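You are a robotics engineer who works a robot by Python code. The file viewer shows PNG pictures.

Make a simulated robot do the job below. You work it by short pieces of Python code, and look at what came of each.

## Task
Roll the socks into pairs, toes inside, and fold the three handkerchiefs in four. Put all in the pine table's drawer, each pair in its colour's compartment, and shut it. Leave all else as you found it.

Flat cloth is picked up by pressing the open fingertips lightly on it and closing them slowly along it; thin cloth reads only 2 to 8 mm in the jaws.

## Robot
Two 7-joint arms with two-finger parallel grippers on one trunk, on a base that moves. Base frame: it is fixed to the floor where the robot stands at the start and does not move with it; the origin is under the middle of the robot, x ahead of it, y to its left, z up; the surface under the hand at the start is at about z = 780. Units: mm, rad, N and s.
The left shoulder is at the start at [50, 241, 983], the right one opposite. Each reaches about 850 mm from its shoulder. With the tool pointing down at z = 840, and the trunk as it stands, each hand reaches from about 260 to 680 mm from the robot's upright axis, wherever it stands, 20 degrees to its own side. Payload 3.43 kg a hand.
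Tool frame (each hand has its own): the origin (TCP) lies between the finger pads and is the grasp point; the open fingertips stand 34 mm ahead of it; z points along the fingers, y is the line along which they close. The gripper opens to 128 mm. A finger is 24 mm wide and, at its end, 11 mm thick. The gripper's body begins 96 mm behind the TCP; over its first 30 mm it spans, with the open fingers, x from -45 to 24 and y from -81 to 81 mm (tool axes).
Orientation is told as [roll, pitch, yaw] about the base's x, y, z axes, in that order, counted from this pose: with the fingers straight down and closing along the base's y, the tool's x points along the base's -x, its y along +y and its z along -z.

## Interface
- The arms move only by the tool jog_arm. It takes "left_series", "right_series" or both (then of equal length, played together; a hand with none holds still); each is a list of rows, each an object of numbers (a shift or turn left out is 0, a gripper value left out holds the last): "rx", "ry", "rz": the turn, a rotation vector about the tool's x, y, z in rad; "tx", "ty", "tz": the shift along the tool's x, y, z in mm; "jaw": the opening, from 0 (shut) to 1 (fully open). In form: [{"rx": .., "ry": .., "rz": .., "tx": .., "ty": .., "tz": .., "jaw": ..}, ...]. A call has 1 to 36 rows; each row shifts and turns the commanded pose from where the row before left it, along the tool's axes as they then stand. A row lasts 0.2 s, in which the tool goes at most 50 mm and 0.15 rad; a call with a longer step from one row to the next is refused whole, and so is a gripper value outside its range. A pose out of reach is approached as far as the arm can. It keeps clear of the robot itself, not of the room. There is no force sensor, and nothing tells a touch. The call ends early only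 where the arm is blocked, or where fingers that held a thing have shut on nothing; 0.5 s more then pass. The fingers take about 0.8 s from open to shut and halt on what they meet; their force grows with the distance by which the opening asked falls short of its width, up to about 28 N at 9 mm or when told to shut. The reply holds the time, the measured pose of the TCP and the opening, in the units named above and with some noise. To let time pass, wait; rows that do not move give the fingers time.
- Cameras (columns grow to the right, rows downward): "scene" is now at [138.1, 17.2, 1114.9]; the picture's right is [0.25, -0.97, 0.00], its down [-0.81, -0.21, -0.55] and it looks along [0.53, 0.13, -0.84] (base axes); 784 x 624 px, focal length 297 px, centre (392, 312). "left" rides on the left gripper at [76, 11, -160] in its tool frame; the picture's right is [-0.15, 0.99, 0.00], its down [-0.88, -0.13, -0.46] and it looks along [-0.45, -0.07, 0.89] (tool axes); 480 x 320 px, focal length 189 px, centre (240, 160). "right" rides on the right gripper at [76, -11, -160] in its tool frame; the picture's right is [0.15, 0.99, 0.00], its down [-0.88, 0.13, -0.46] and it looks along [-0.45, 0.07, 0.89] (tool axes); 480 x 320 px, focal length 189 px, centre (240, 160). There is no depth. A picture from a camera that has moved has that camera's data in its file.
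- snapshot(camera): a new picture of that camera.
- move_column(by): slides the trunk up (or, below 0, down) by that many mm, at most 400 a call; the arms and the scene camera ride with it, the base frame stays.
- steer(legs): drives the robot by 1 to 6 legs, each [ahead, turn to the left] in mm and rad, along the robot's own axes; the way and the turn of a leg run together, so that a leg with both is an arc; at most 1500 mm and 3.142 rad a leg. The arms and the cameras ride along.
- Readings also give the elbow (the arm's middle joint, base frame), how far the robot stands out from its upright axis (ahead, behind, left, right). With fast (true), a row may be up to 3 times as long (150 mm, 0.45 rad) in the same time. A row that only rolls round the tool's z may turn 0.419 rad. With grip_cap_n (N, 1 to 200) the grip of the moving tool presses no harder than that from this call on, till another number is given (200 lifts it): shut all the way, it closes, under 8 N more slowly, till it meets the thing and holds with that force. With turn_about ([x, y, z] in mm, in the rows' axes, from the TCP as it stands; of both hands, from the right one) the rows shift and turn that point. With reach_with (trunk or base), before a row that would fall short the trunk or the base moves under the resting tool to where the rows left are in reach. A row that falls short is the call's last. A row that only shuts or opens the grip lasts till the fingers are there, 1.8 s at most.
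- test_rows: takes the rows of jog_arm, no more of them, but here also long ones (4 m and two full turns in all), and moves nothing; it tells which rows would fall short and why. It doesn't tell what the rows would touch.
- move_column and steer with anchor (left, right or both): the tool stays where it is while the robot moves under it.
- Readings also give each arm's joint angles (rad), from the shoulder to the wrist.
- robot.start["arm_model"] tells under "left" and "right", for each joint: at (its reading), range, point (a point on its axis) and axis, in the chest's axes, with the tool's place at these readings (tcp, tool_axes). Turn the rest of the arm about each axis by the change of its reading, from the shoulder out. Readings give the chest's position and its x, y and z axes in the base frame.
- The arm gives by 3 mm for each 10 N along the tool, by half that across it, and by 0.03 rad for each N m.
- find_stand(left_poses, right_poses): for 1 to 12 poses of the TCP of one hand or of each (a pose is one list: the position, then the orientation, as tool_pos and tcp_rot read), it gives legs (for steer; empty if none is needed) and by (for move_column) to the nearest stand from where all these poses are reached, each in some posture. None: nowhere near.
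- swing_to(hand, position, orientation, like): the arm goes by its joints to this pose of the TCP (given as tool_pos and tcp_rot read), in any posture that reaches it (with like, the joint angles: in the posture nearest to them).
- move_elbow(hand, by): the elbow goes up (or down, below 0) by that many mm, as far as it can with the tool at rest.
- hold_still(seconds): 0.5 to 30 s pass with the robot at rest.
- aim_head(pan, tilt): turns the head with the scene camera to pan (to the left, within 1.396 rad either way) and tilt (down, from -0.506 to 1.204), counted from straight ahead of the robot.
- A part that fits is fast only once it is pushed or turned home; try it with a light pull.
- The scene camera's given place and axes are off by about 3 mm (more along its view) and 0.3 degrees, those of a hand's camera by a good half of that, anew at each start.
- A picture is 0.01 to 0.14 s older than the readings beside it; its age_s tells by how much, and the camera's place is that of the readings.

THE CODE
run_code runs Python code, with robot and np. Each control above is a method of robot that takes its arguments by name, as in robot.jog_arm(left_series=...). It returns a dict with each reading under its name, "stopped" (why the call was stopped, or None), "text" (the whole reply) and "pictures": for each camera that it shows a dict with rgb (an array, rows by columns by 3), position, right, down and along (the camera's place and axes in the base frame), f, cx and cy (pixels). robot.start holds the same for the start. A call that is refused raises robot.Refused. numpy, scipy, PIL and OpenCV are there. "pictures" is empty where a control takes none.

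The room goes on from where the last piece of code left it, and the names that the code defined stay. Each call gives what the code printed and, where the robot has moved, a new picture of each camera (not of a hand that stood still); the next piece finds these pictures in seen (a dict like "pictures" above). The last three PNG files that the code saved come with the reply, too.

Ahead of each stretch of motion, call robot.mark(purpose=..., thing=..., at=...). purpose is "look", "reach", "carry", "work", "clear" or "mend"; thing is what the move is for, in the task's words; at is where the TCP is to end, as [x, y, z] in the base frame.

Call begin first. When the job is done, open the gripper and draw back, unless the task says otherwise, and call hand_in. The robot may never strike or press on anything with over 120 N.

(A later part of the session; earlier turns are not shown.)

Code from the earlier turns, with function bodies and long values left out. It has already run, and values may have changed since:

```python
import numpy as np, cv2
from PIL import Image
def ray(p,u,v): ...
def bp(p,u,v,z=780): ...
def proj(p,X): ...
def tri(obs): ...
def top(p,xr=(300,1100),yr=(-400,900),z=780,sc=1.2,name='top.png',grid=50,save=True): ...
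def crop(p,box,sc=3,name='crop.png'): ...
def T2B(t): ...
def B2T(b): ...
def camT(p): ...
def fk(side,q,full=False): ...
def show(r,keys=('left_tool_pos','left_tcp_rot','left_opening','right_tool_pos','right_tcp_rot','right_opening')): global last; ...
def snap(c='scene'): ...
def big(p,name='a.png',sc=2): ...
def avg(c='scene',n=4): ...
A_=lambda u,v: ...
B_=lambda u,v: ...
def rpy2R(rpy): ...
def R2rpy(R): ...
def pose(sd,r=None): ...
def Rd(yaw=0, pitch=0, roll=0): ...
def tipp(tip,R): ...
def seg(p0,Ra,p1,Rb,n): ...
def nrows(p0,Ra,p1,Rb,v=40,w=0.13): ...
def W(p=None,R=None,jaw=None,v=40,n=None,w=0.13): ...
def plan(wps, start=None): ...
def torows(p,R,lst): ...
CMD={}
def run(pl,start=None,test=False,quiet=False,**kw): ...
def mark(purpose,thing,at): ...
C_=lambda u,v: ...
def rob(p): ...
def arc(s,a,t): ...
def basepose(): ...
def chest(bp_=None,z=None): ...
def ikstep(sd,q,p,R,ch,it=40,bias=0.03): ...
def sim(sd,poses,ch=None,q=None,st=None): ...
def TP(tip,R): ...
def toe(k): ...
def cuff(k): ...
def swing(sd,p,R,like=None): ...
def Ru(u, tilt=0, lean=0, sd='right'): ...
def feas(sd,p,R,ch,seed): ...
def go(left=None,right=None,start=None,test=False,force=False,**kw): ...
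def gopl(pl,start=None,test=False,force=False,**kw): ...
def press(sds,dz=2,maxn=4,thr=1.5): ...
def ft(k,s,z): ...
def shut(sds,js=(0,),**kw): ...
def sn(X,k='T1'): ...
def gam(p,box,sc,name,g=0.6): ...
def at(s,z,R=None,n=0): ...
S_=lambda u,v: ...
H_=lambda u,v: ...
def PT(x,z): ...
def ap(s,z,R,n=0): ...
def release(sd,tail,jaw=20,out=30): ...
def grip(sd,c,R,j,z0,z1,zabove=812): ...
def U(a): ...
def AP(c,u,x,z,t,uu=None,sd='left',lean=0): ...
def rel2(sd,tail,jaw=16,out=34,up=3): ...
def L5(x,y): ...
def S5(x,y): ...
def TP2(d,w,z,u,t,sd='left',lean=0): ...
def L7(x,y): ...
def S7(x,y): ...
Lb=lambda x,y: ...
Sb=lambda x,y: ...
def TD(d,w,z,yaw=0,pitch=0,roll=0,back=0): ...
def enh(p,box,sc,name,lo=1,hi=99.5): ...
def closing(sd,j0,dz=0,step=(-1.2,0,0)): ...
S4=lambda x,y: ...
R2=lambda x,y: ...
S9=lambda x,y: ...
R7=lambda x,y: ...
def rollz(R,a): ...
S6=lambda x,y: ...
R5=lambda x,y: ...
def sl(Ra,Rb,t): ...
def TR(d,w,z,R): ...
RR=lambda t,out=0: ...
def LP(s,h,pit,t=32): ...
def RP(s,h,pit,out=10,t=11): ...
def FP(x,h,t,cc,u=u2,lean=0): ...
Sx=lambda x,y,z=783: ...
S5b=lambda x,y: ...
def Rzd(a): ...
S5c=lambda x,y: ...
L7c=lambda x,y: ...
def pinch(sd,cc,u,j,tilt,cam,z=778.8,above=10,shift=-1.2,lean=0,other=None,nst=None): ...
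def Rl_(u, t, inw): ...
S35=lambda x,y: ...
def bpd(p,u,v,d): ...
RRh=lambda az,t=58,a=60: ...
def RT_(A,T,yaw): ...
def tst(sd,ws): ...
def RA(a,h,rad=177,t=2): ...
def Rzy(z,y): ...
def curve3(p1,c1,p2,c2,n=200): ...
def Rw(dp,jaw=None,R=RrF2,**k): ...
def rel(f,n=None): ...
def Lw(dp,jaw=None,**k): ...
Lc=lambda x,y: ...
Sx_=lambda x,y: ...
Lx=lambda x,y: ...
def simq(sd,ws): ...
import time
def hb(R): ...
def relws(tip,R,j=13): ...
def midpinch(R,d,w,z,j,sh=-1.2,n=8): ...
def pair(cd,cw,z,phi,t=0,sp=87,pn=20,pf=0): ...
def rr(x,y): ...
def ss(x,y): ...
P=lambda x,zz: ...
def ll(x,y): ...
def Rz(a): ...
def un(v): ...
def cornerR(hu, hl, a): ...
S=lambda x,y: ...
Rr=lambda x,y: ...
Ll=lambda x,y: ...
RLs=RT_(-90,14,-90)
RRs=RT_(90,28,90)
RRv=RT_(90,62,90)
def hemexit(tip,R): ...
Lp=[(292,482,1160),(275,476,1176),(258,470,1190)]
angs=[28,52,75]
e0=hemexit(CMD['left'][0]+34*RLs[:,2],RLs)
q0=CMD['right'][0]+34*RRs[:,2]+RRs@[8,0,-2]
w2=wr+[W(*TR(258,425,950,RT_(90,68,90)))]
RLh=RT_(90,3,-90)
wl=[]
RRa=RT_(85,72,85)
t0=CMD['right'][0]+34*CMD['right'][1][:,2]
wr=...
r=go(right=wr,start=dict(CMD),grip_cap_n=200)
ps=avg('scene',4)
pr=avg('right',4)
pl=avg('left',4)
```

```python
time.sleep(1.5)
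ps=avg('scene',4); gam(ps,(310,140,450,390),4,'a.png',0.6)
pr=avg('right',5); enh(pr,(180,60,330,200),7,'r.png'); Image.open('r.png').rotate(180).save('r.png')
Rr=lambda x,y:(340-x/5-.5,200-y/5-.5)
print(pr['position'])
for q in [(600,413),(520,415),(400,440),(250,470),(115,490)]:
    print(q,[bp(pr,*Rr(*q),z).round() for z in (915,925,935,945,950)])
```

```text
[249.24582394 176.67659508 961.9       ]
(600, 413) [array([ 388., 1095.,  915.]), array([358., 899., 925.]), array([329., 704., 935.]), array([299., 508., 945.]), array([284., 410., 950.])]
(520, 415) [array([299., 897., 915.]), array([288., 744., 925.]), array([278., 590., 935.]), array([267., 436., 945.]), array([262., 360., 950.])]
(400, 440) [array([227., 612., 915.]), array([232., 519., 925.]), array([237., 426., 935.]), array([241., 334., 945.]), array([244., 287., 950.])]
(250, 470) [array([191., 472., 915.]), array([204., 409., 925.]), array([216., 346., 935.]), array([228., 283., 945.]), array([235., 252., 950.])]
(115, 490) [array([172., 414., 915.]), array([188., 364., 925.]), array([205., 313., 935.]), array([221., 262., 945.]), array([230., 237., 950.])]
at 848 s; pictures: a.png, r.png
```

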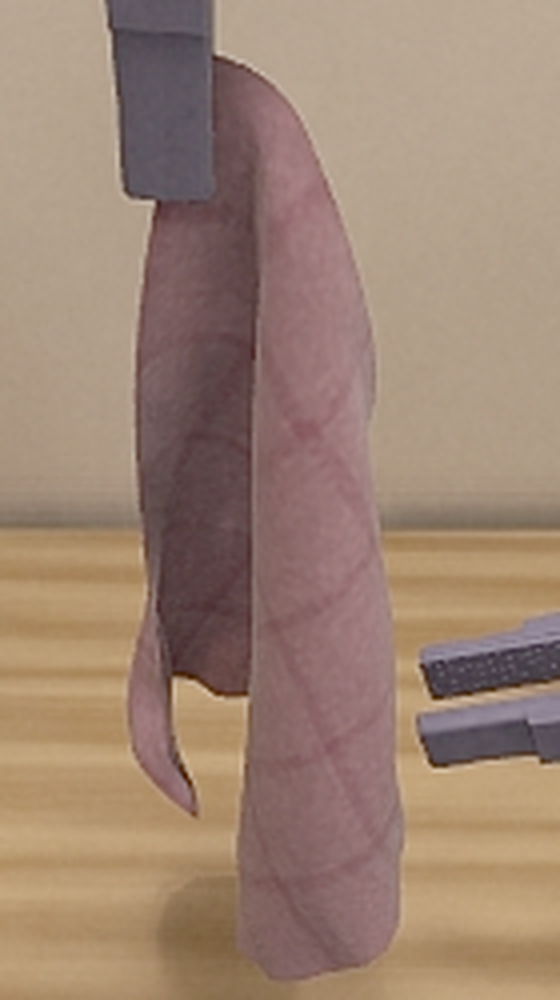

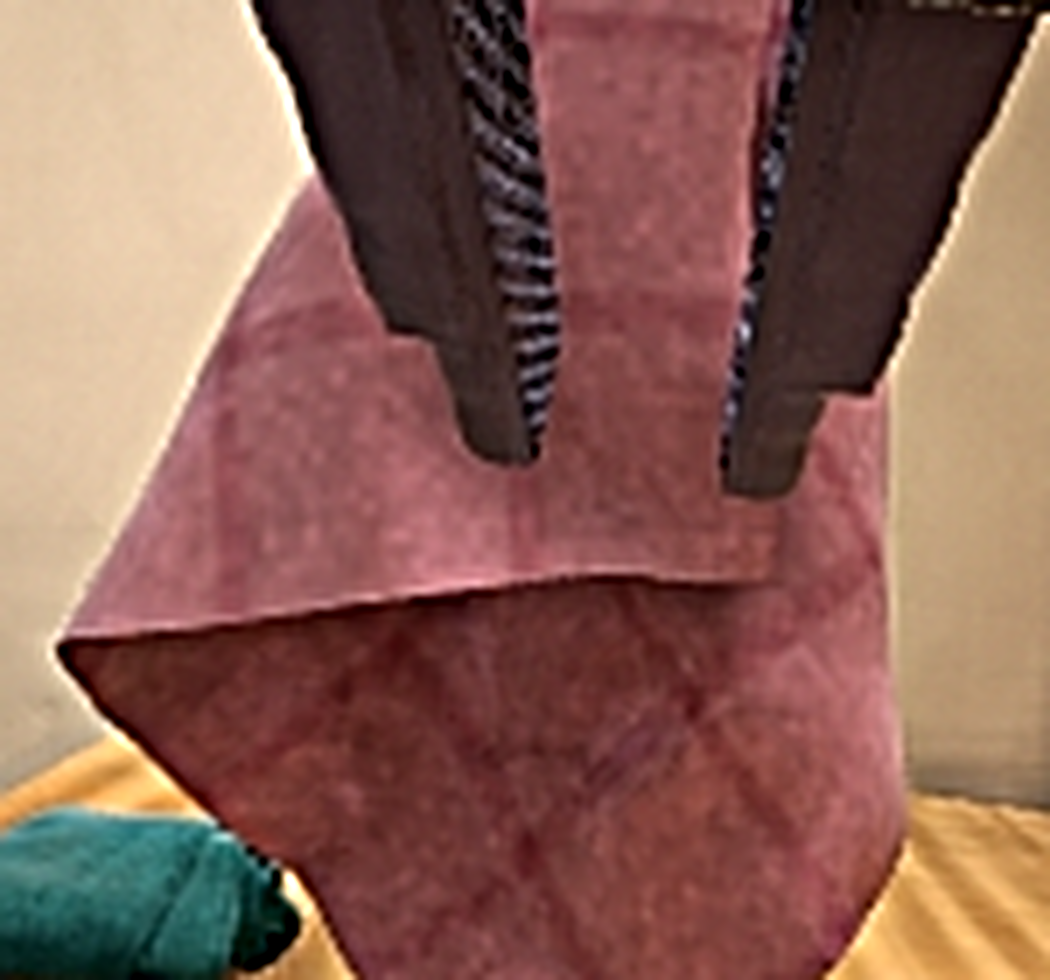

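```python
RLt=Rd(-205,0,0)
wl=[W(*TR(282,478,1188,Rd(-147,0,0)),v=15,w=0.12),W(*TR(298,470,1186,RLt),v=15,w=0.12)]
RRa2=RT_(85,76,85)
wr=[W(*TR(250,375,968,RRa),jaw=26,v=15),W(*TR(243,395,968,RRa2),jaw=26,v=15)]
r=go(left=wl,right=wr,start=dict(CMD),test=True); print(r['text']); print(simq('right',wr),simq('left',wl))
if 'short' not in r['text']:
    mark('work','pink handkerchief',wl[-1]['p'])
    r=go(left=wl,right=wr,start=dict(CMD)); time.sleep(2.2)
    ps=avg('scene',4); gam(ps,(310,240,450,390),7,'a.png',0.6)
    pr=avg('right',4); Image.fromarray(pr['rgb']).crop((160,40,320,200)).resize((160*6,160*6),Image.BICUBIC).rotate(180).save('r.png')
```

```text
18 rows: every row is in reach
every row is in reach
[ 0.91136409  0.91214608 -1.16932771  1.68718643  2.48600034 -0.77444546
 -1.45264528] [ 2.11505796e+00  2.35650366e-03 -1.66964804e+00  7.13511350e-01
  2.01199951e+00 -1.91448430e+00 -2.81479957e+00]
18 rows: every row is in reach
left err [-0.9 -0.5 -0.8] 0.003
right err [-0.2 -0.4 -1.4] 0.007
t 851.8 stopped: None
  left T [ 297.1  469.5 1219.2] rot [-0.002, -0.002, 2.447] open 1.9 q [ 2.05  0.01 -1.49  0.73  1.84 -1.98 -2.78] elb [  92.  652. 1332.]
  right T [239.9 361.8 974.8] rot [-0.01, -1.326, 1.243] open 26.7 q [ 0.93  0.91 -1.2   1.68  2.51 -0.78 -1.48] elb [ -16.  -46. 1071.]
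  base T [-237.3  428.6] hd -0.002 chest [-233.   428.5 1188. ]
at 855 s; pictures: scene, right, left, a.png, r.png
```

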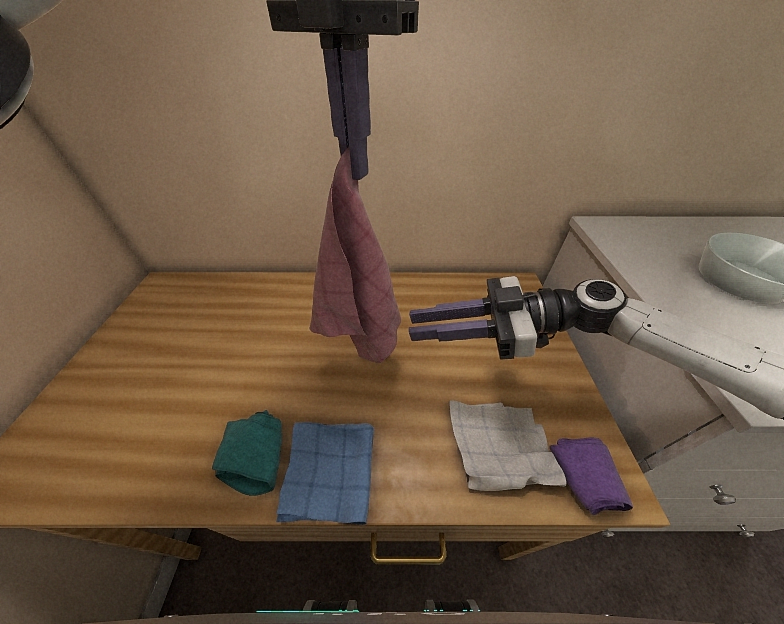

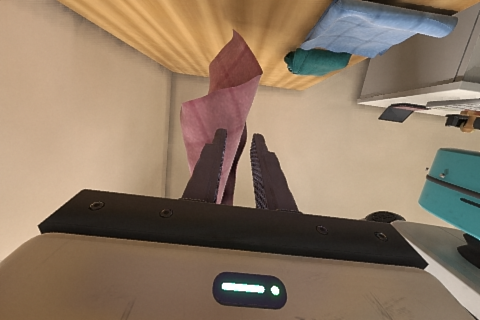

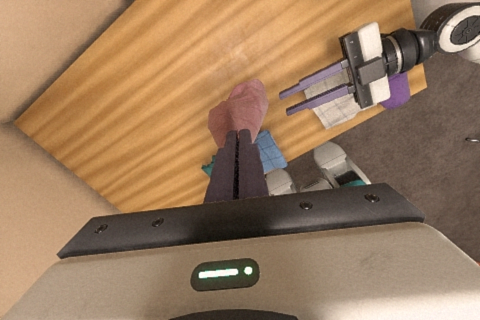

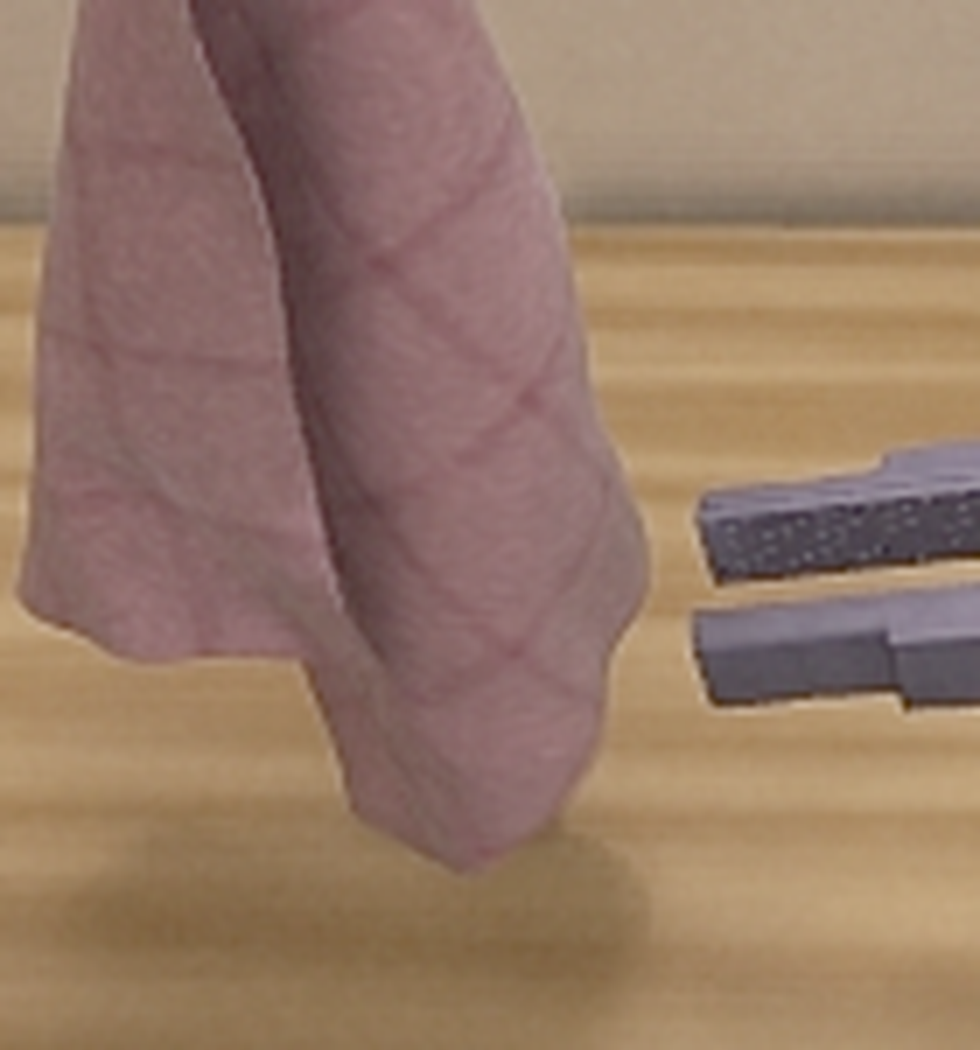

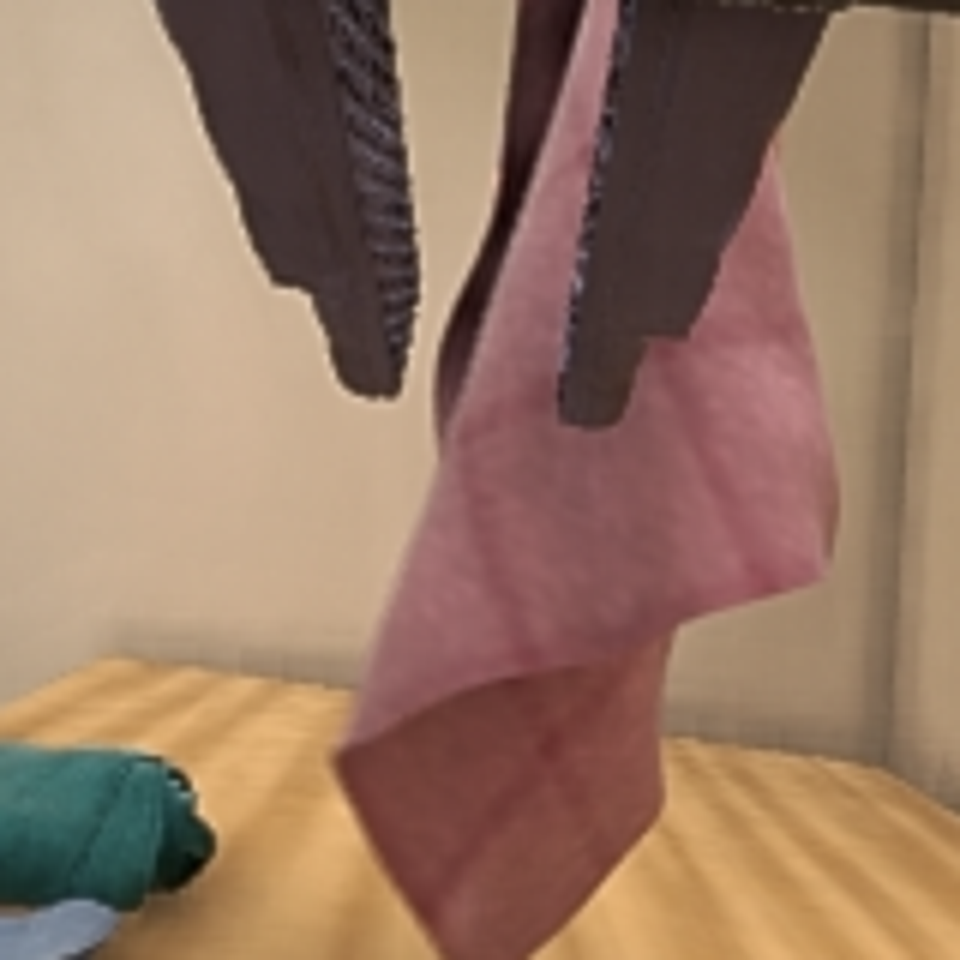

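```python
S=lambda x,y:(310+x/7-.5,240+y/7-.5); Rr=lambda x,y:(320-x/6-.5,200-y/6-.5)
ps=avg('scene',5); pr=avg('right',5)
h=curve3(ps,[S(195,20),S(235,115),S(272,230),S(290,350),S(312,470),S(335,580),S(380,660)],pr,[Rr(520,0),Rr(510,100),Rr(498,200),Rr(470,270),Rr(445,330),Rr(435,390),Rr(440,445),Rr(450,480)])
for z in (940,950,960): print(bp(ps,*S(380,660),z).round())
def rayw(p,u,v,w):
    o=p['position']; d=p['along']+p['right']*(u-p['cx'])/p['f']+p['down']*(v-p['cy'])/p['f']; return o+d*(w-o[1])/d[1]
for q in [(585,0),(520,190),(470,360),(440,470),(390,600),(335,760)]: print('body sil',rayw(pr,*Rr(*q),440).round())
enh(ps,(335,270,385,350),12,'a.png')
gam(pr,(215,110,265,200),10,'r.png',0.5); Image.open('r.png').rotate(180).save('r.png')
```

```text
(337.4, 242.4) [ 251.6  505.4 1102.9] 21.75
(343.1, 255.9) [ 247.7  496.3 1091.9] 12.5
(348.4, 272.4) [ 242.1  486.8 1079.2] 0.34
(350.9, 289.5) [ 243.3  486.5 1047. ] 0.05
(354.1, 306.6) [ 242.4  485.  1012.7] 0.03
(357.4, 322.4) [235.7 481.8 984. ] 0.05
(363.8, 333.8) [238.1 473.8 952.8] 0.07
[249. 475. 940.]
[241. 474. 950.]
[232. 473. 960.]
body sil [ 257.  440. 1060.]
body sil [ 248.  440. 1011.]
body sil [242. 440. 970.]
body sil [239. 440. 945.]
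body sil [232. 440. 917.]
body sil [226. 440. 884.]
at 857 s; pictures: a.png, r.png
```

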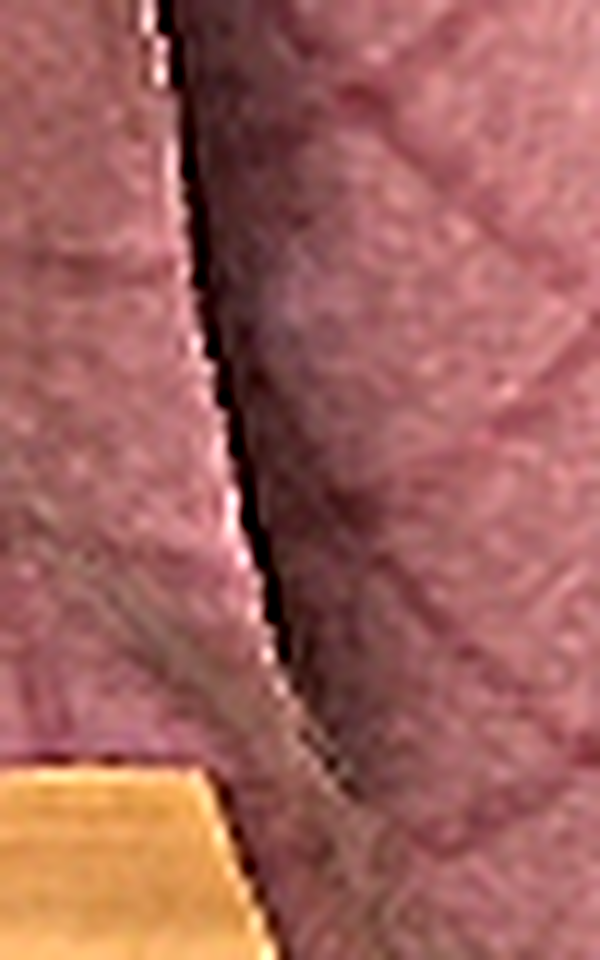

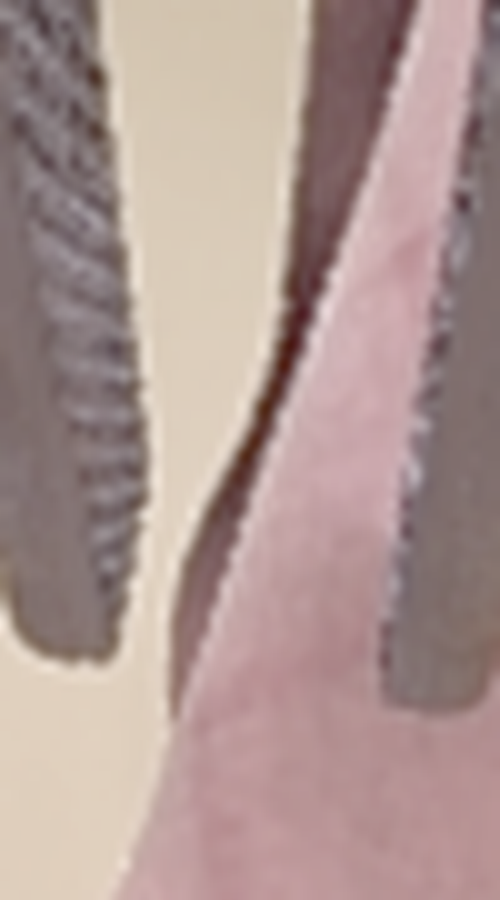

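```python
RRg=RT_(62,77,62); yf=np.array([np.sin(np.radians(62)),-np.cos(np.radians(62)),0])
H=np.array([237,483,990.])
c=H-8*yf
wr=[W(*TR(*(c-RRg[:,2]*62+[0,0,-4]),sl(RRa2,RRg,0.7)),jaw=26,v=16),W(*TR(*(c-RRg[:,2]*22),RRg),jaw=26,v=12)]
r=go(right=wr,start=dict(CMD),test=True); print(r['text']); print(simq('right',wr))
if 'short' not in r['text']:
    mark('reach','pink handkerchief',wr[-1]['p'])
    r=go(right=wr,start=dict(CMD)); time.sleep(0.6)
    ps=avg('scene',4); gam(ps,(310,260,430,370),8,'a.png',0.6)
    pr=avg('right',4); Image.fromarray(pr['rgb']).crop((170,50,310,190)).resize((140*7,140*7),Image.BICUBIC).rotate(180).save('r.png')
```

```text
9 rows: every row is in reach
every row is in reach
[ 1.62784708  0.81752956 -2.13952124  2.19725804  2.33020118  0.39651518
 -0.93757516]
9 rows: every row is in reach
right err [-0.6 -0.1 -1.4] 0.011
t 859.2 stopped: None
  left T [ 296.9  469.5 1219.4] rot [-0.002, 0.0, 2.45] open 1.9 q [ 2.05  0.01 -1.49  0.73  1.84 -1.98 -2.78] elb [  92.  652. 1332.]
  right T [ 203.8  438.5 1001.2] rot [-0.031, -1.347, 0.864] open 26.7 q [ 1.55  0.84 -2.05  2.19  2.37  0.35 -1.03] elb [  34.  -33. 1174.]
  base T [-237.3  428.6] hd -0.002 chest [-233.1  428.6 1188. ]
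at 860 s; pictures: scene, right, a.png, r.png
```

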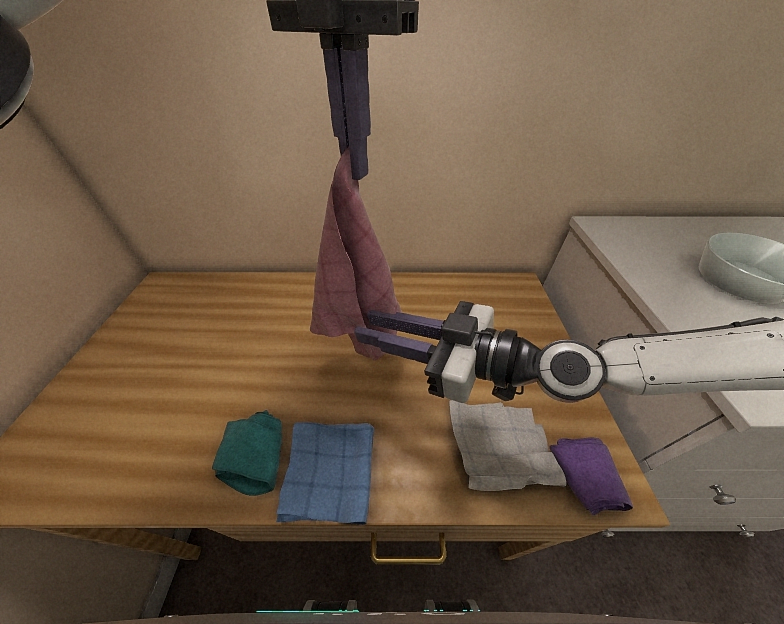

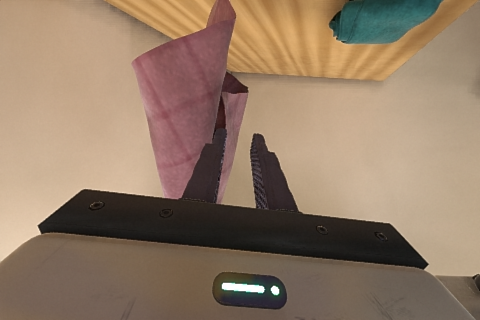

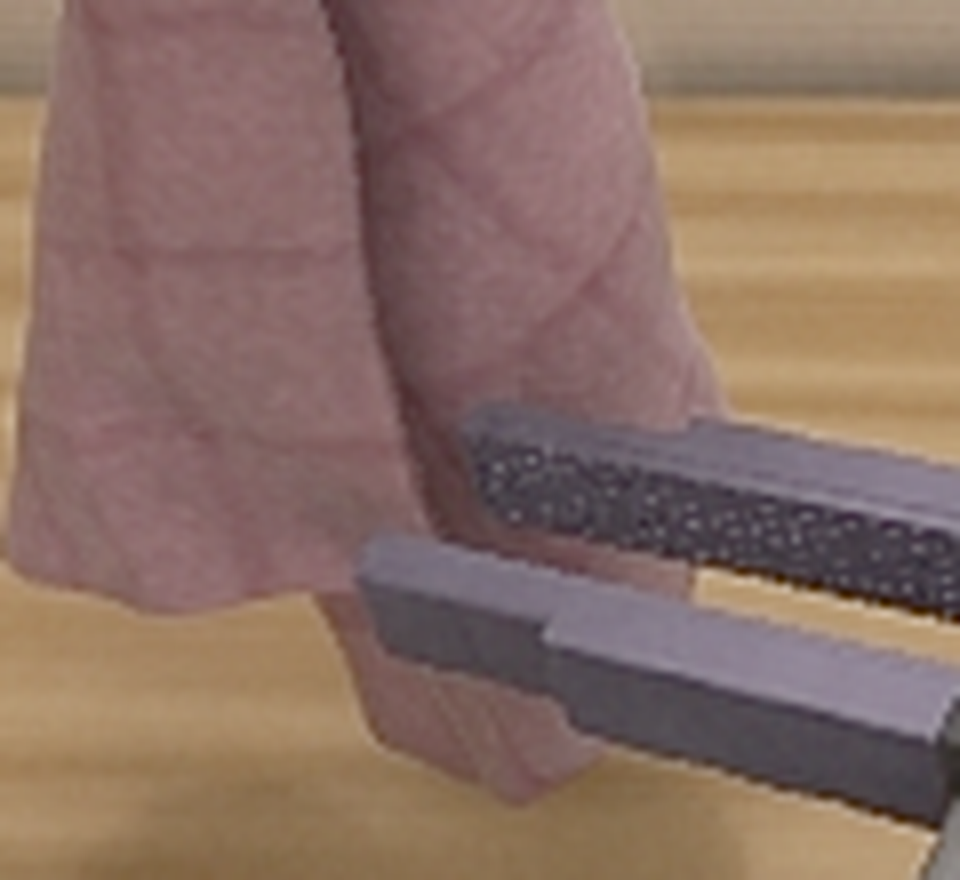

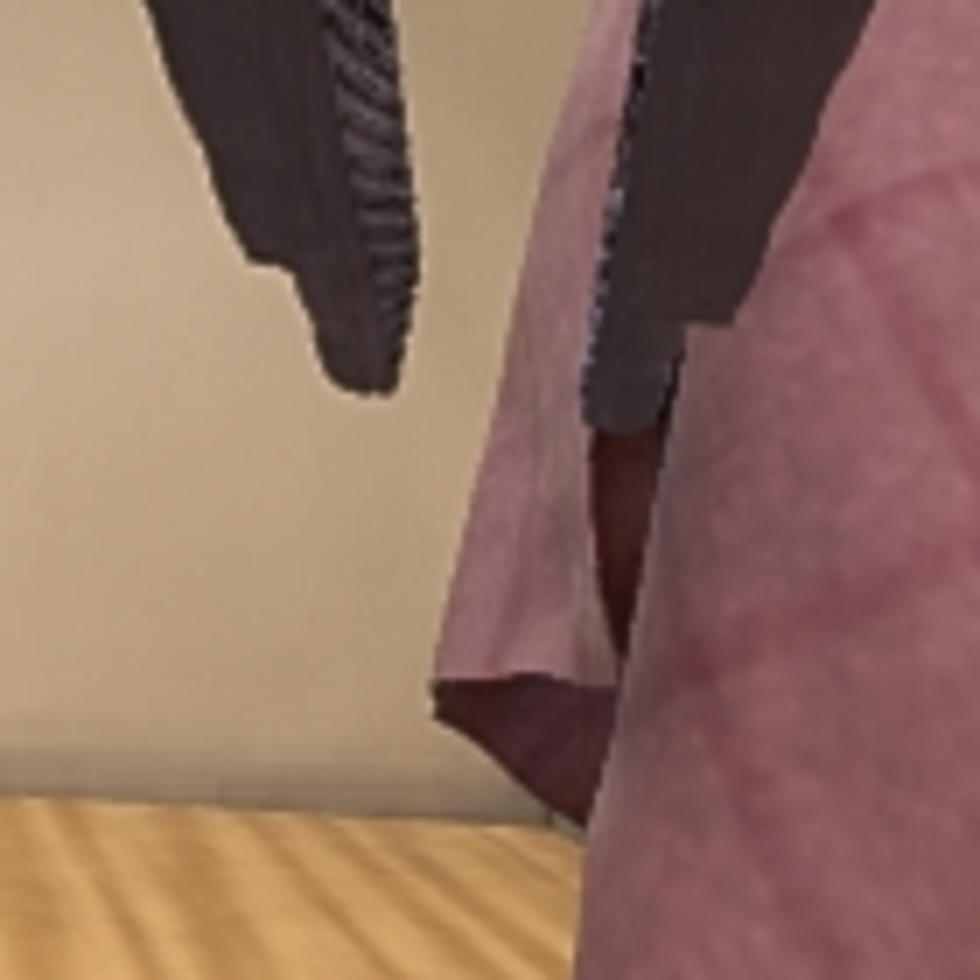

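```python
S=lambda x,y:(310+x/8-.5,260+y/8-.5); Rr=lambda x,y:(310-x/7-.5,190-y/7-.5)
h=curve3(pr,[Rr(588,440),Rr(592,520),Rr(602,600),Rr(620,660)],ps,[S(355,150),S(368,280),S(390,380),S(410,465),S(435,540),S(470,600)])
p,R=pose('right'); tipR=p+34*R[:,2]; print(((h-tipR)@R).round(1)); print(R.round(2))
h2=curve3(pr,[Rr(612,686),Rr(570,682),Rr(530,673),Rr(470,679),Rr(435,682)],ps,[S(480,600),S(400,592),S(315,590),S(240,600),S(170,612),S(100,595),S(10,570)]); print(((h2-tipR)@R).round(1))
```

```text
(225.5, 126.6) [243.4 476.  982.3] 0.03
(224.9, 115.2) [245.2 474.6 969.4] 0.07
(223.5, 103.8) [248.6 473.7 957.1] 0.09
(220.9, 95.2) [252.9 473.  948.3] 0.06
[[  7.2 -17.6  20.5]
 [ 19.8 -19.9  23. ]
 [ 31.6 -23.1  26.4]
 [ 40.  -27.2  29.7]]
[[-0.1  -0.89  0.45]
 [-0.2   0.46  0.86]
 [-0.98 -0.01 -0.22]]
(222.1, 91.5) [245.4 464.5 944.3] 2.12
(228.1, 92.1) [245.5 475.3 943.8] 0.03
(233.8, 93.4) [247.8 493.6 942.7] 0.05
(242.4, 92.5) [249.  519.5 937.8] 0.06
(247.4, 92.1) [249.8 537.  934.7] 0.03
[[ 46.3 -24.5  19.9]
 [ 44.6 -19.6  29.4]
 [ 41.8 -13.2  46.5]
 [ 41.2  -2.2  70.5]
 [ 40.8   5.2  86.6]]
at 860 s; pictures: none, as the robot has not moved
```

```python
tipC=CMD['right'][0]+34*RRg[:,2]
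wr=[W(*TR(*(tipC+RRg@[-8,-8.5,8]),RRg),jaw=26,v=6),W(*TR(*(tipC+RRg@[-8,-8.5,40]),RRg),jaw=26,v=8)]
mark('reach','pink handkerchief',wr[-1]['p'])
r=go(right=wr,start=dict(CMD)); time.sleep(0.5)
ps=avg('scene',3); gam(ps,(310,260,430,370),8,'a.png',0.6)
pr=avg('right',3); Image.fromarray(pr['rgb']).crop((170,50,310,190)).resize((140*7,140*7),Image.BICUBIC).rotate(180).save('r.png')
```

```text
7 rows: every row is in reach
right err [-1.1 -0.1 -1.3] 0.011
t 862.0 stopped: None
  left T [ 297.   469.6 1219.4] rot [-0.002, 0.0, 2.45] open 1.9 q [ 2.05  0.01 -1.49  0.73  1.84 -1.98 -2.78] elb [  92.  652. 1332.]
  right T [ 229.9  470.5 1000.1] rot [-0.033, -1.347, 0.866] open 26.7 q [ 1.56  0.7  -2.03  2.07  2.42  0.36 -1.  ] elb [ 6.300e+01 -1.000e+00  1.175e+03]
  base T [-237.3  428.6] hd -0.002 chest [-233.1  428.6 1188. ]
at 863 s; pictures: scene, right, a.png, r.png
```

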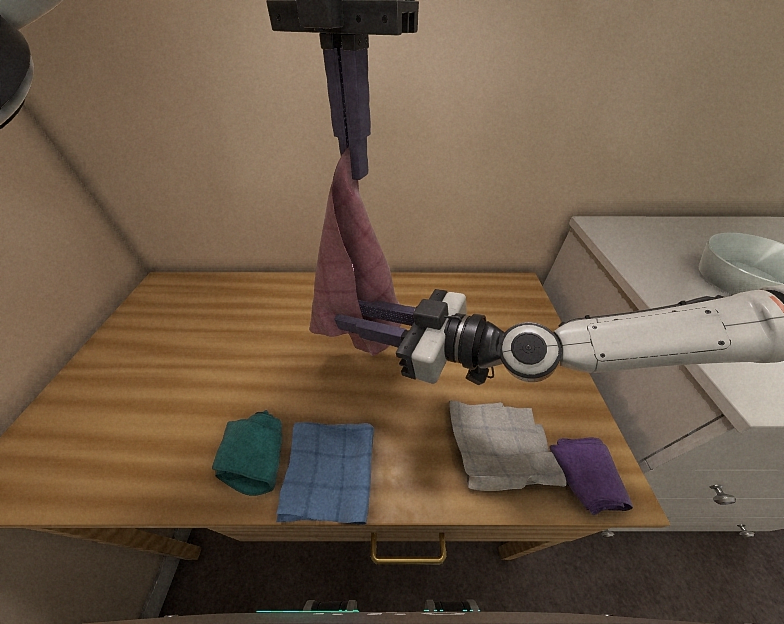

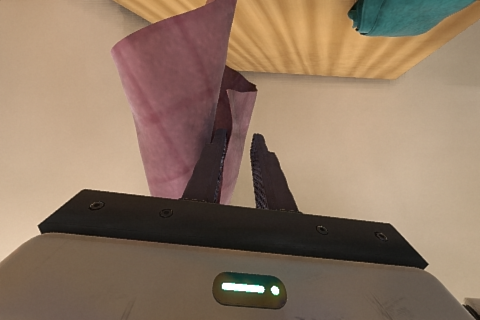

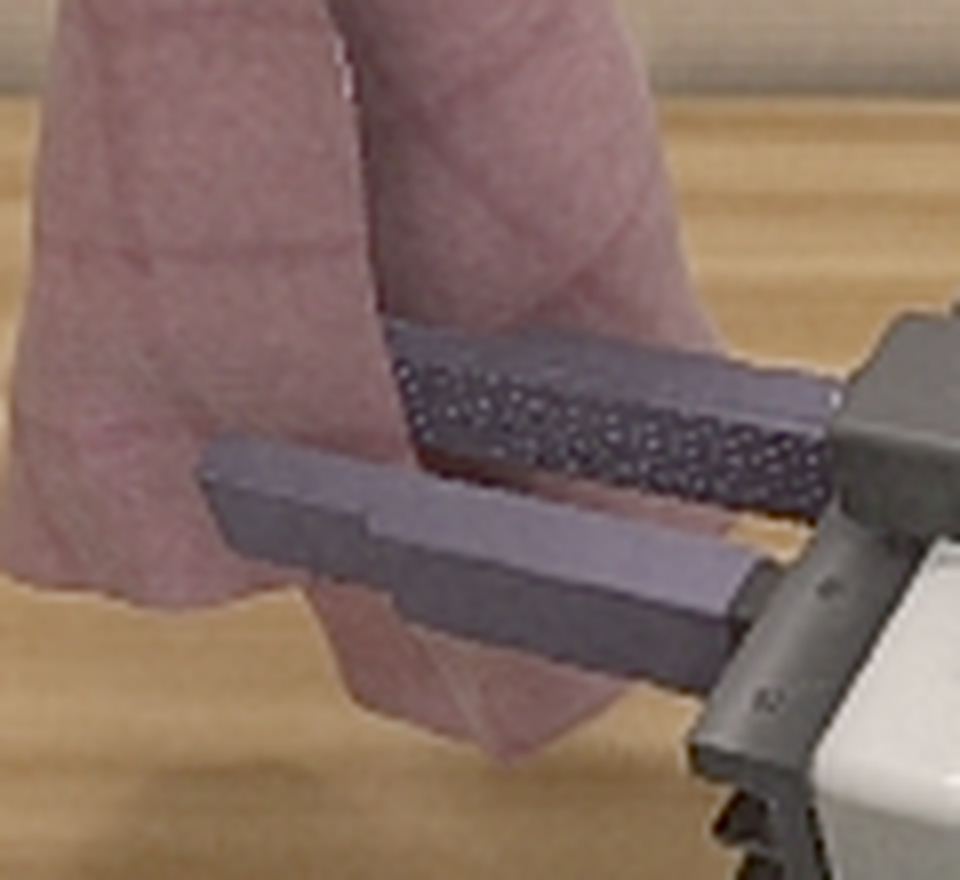

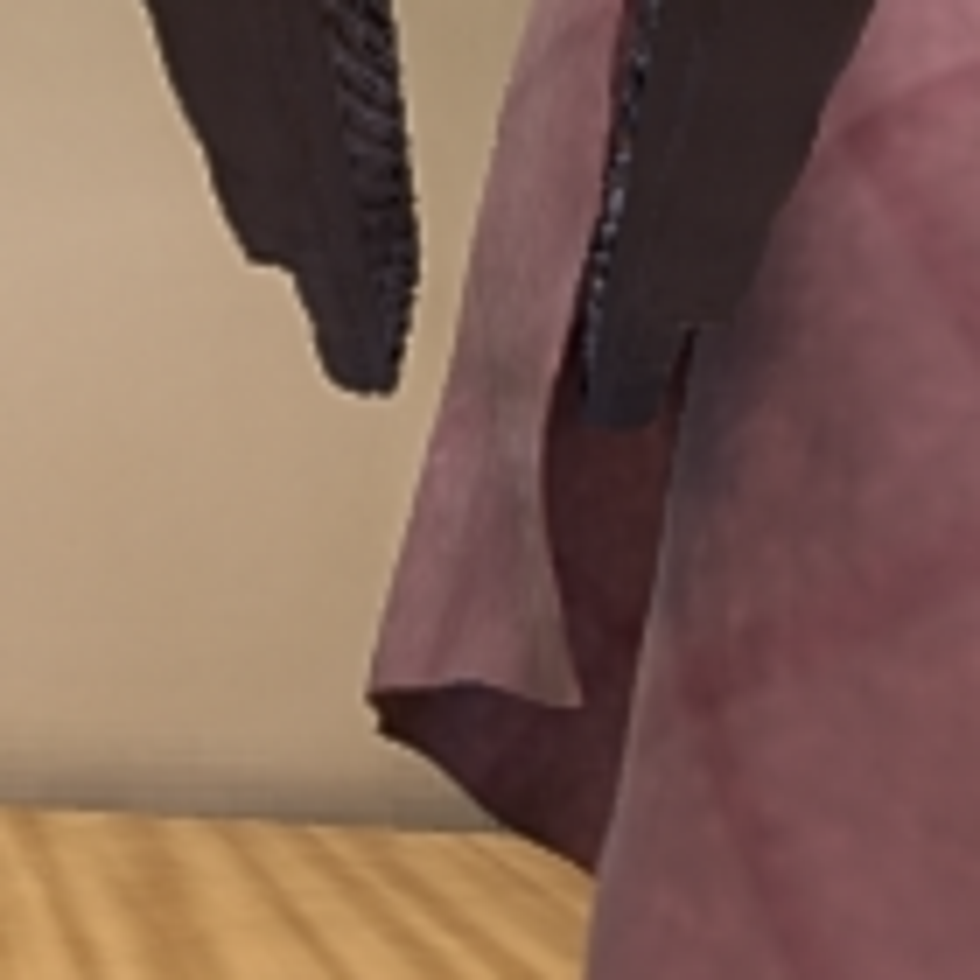

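```python
p,R=pose('right'); tipR=p+34*R[:,2]
def raytool(pc,u,v,R,tip,zt):
    d=pc['along']+pc['right']*(u-pc['cx'])/pc['f']+pc['down']*(v-pc['cy'])/pc['f']; o=R.T@(pc['position']-tip); d=R.T@d
    return o+d*(zt-o[2])/d[2]
for zt in (-24,-18,-12): print(raytool(pr,*Rr(582,707),R,tipR,zt).round(1))
h=curve3(pr,[Rr(575,300),Rr(550,400)],ps,[S(355,150),S(368,280),S(390,370),S(415,465)]); print(((h-tipR)@R).round(1))
c=raytool(pr,*Rr(582,707),R,tipR,-19)
tipC=CMD['right'][0]+34*RRg[:,2]
tg=np.array([c[0]-10,-3,5])
wr=[W(*TR(*(tipC+RRg@tg),RRg),jaw=26,v=9)]
mark('reach','pink handkerchief',wr[-1]['p'])
r=go(right=wr,start=dict(CMD)); time.sleep(0.5)
ps=avg('scene',3); gam(ps,(310,260,430,370),8,'a.png',0.6)
pr=avg('right',3); Image.fromarray(pr['rgb']).crop((170,50,310,190)).resize((140*7,140*7),Image.BICUBIC).rotate(180).save('r.png')
```

```text
[ 54.5 -19.  -24. ]
[ 53.8 -19.3 -18. ]
[ 53.1 -19.6 -12. ]
(227.4, 146.6) [247.2 477.8 997.4] 0.1
(230.9, 132.4) [245.7 476.5 983.1] 1.55
[[ -0.5 -11.9 -19.3]
 [ 13.8 -11.1 -17.9]]
5 rows: every row is in reach
right err [-0.5  0.  -1.6] 0.013
t 864.7 stopped: None
  left T [ 297.1  469.7 1219.3] rot [-0.002, 0.0, 2.45] open 1.9 q [ 2.05  0.01 -1.49  0.73  1.84 -1.98 -2.78] elb [  93.  652. 1332.]
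  right T [230.8 464.8 955.9] rot [-0.037, -1.347, 0.871] open 26.7 q [ 1.36  0.72 -1.95  2.    2.26  0.32 -0.99] elb [  52.   -5. 1129.]
  base T [-237.3  428.6] hd -0.002 chest [-233.   428.6 1188.1]
at 865 s; pictures: scene, right, a.png, r.png
```

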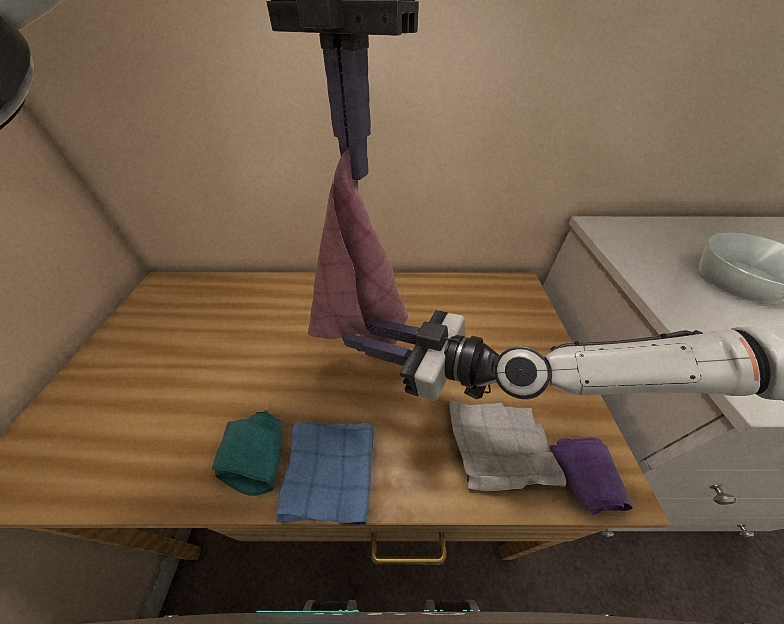

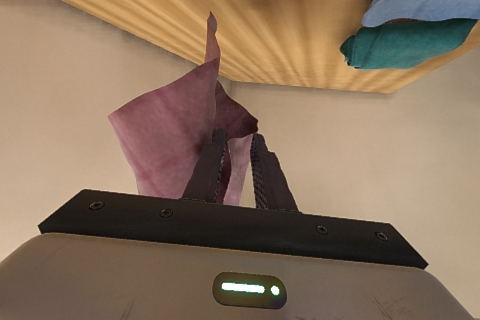

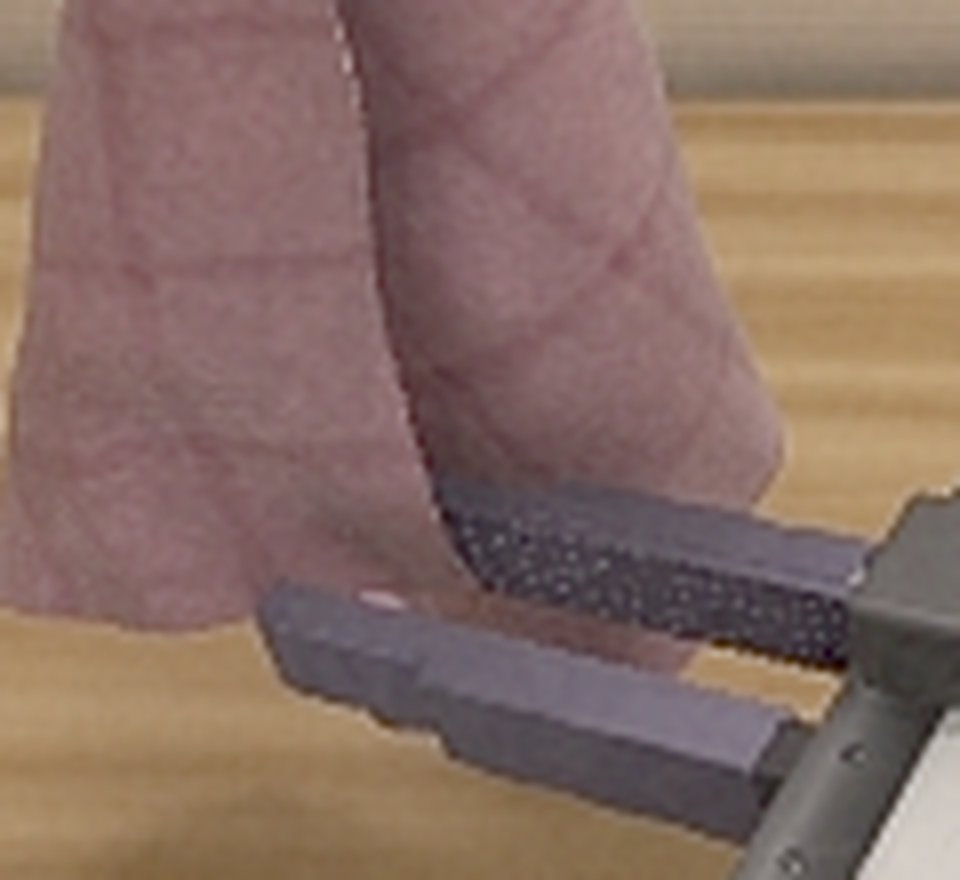

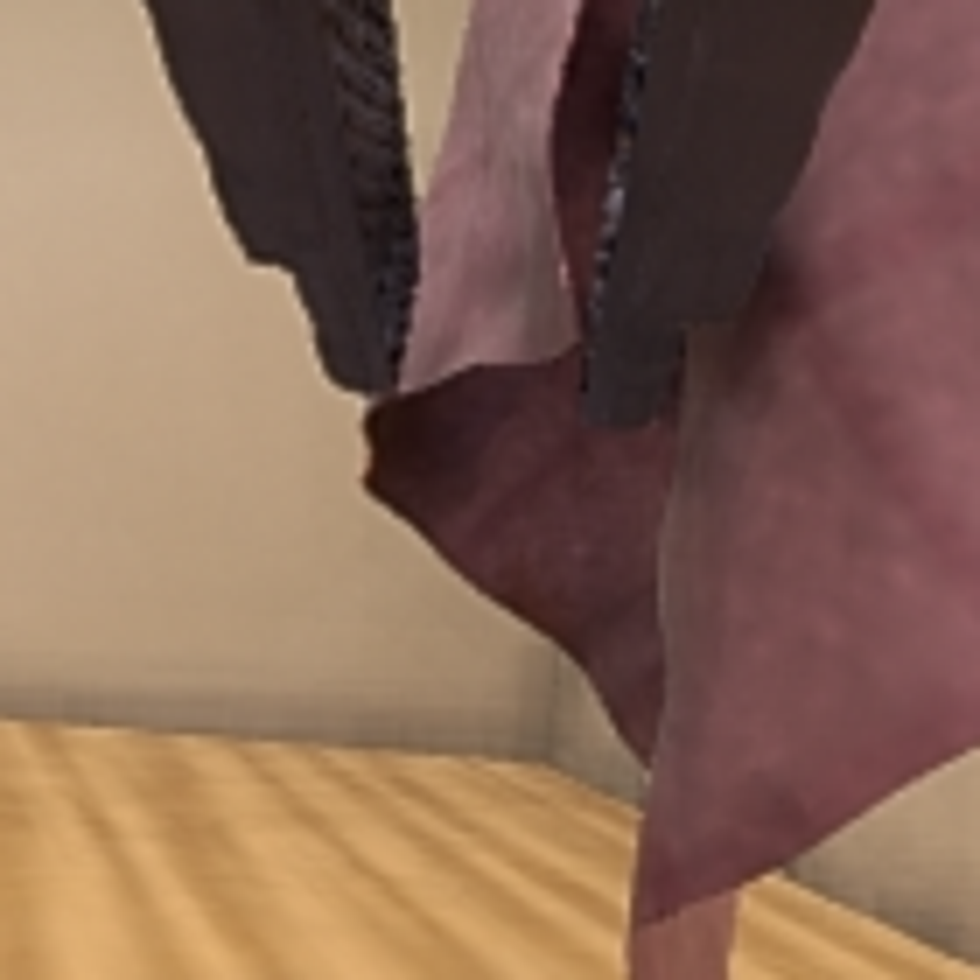

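```python
tipC=CMD['right'][0]+34*RRg[:,2]
wr=[W(*TR(*(tipC+RRg@[0.6*i,-1.0*i,0.9*i]),RRg),jaw=jj,n=1) for i,jj in enumerate([18,10,3,0,0],1)]
mark('work','pink handkerchief',wr[-1]['p'])
r=go(right=wr,start=dict(CMD))
RLf=RT_(-90,8,-90); RRf=RT_(90,14,90)
Lp=[(292,490,1186),(280,530,1172),(262,570,1138),(245,586,1110)]; Rp=[(250,468,975),(252,410,1035),(250,350,1095),(245,319,1125)]
RLs_=[Rd(-180),Rd(-145),RT_(-90,4,-110),RLf]
for RRs_ in ([RT_(78,74,78),RT_(88,58,88),RT_(90,36,90),RRf],[RT_(72,70,72),RT_(82,55,82),RT_(90,34,90),RRf],[RT_(85,76,85),RT_(90,60,90),RT_(90,36,90),RRf]):
    wl=[W(*TR(*Lp[i],RLs_[i]),v=25,w=0.12) for i in range(4)]; wr=[W(*TR(*Rp[i],RRs_[i]),v=25,w=0.12) for i in range(4)]
    r=go(left=wl,right=wr,start=dict(CMD),test=True)
    for k in (1,2,3,4): print(simq('right',wr[:k]).round(2))
print(simq('left',wl))
```

```text
5 rows: every row is in reach
right err [-1.1 -0.1 -1.4] 0.011
t 866.4 stopped: None
  left T [ 297.1  469.7 1219.3] rot [-0.002, 0.0, 2.45] open 1.9 q [ 2.05  0.01 -1.49  0.73  1.84 -1.98 -2.78] elb [  93.  652. 1332.]
  right T [236.4 465.6 952.2] rot [-0.033, -1.347, 0.866] open 1.9 q [ 1.34  0.72 -1.93  1.97  2.23  0.3  -0.97] elb [  53.   -3. 1125.]
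  base T [-237.3  428.6] hd -0.002 chest [-232.9  428.7 1188.1]
20 rows: every row is in reach
[ 0.96  0.8  -1.24  1.83  2.1  -0.48 -1.02]
[ 1.31  0.83 -1.25  1.72  2.13 -0.96 -0.87]
[ 1.67  0.76 -1.31  1.61  2.05 -1.4  -0.67]
[ 1.9   0.58 -1.42  1.48  1.97 -1.72 -0.57]
19 rows: every row is in reach
[ 1.42  0.83 -1.78  1.94  2.19 -0.13 -0.88]
[ 1.7   0.88 -1.73  1.83  2.28 -0.7  -0.82]
[ 1.96  0.75 -1.71  1.61  2.26 -1.25 -0.77]
[ 2.13  0.58 -1.76  1.48  2.18 -1.54 -0.66]
20 rows: every row is in reach
[ 0.88  0.71 -1.09  1.68  2.2  -0.71 -1.21]
[ 1.23  0.81 -1.15  1.69  2.13 -1.02 -0.92]
[ 1.62  0.75 -1.23  1.61  2.01 -1.44 -0.65]
[ 1.86  0.57 -1.36  1.48  1.94 -1.75 -0.55]
[ 2.15798196  0.63076904 -1.82263565  1.51928128  2.12317038 -1.59661084
 -0.70271238]
at 867 s; pictures: scene, right
```

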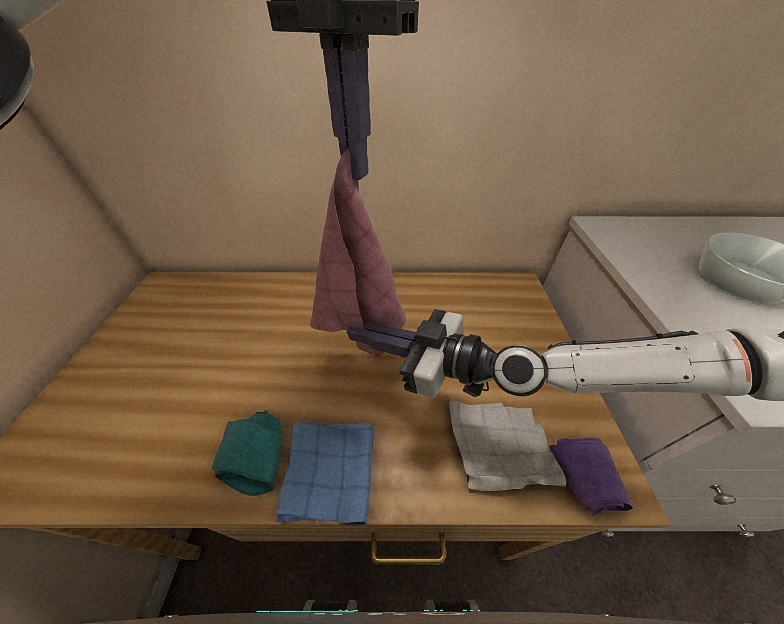

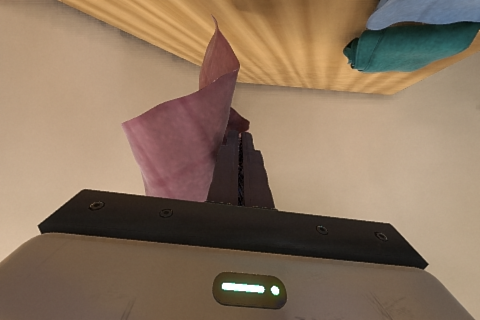

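```python
RRs_=[RT_(76,73,76),RT_(86,57,86),RT_(90,36,90),RRf]
wl=[W(*TR(*Lp[i],RLs_[i]),v=22,w=0.11) for i in range(4)]; wr=[W(*TR(*Rp[i],RRs_[i]),v=22,w=0.11) for i in range(4)]
mark('work','pink handkerchief',wr[-1]['p'])
r=go(left=wl,right=wr,start=dict(CMD)); time.sleep(1.5)
ps=avg('scene',3); gam(ps,(240,180,520,420),3.6,'a.png',0.6)
```

```text
20 rows: every row is in reach
left err [-1.1 -0.4  0.1] 0.004
right err [-0.2 -0.7 -1.2] 0.008
t 871.3 stopped: None
  left T [ 243.9  590.3 1143.8] rot [-0.003, -0.138, -1.824] open 1.9 q [ 2.11  0.64 -1.76  1.52  2.09 -1.63 -0.68] elb [  43.  839. 1319.]
  right T [ 244.8  310.1 1156.8] rot [-0.002, -0.244, 1.323] open 1.9 q [ 1.95  0.58 -1.49  1.48  2.02 -1.68 -0.6 ] elb [  65.   32. 1290.]
  base T [-237.3  428.6] hd -0.002 chest [-233.   428.4 1188.2]
at 873 s; pictures: scene, right, left, a.png
```

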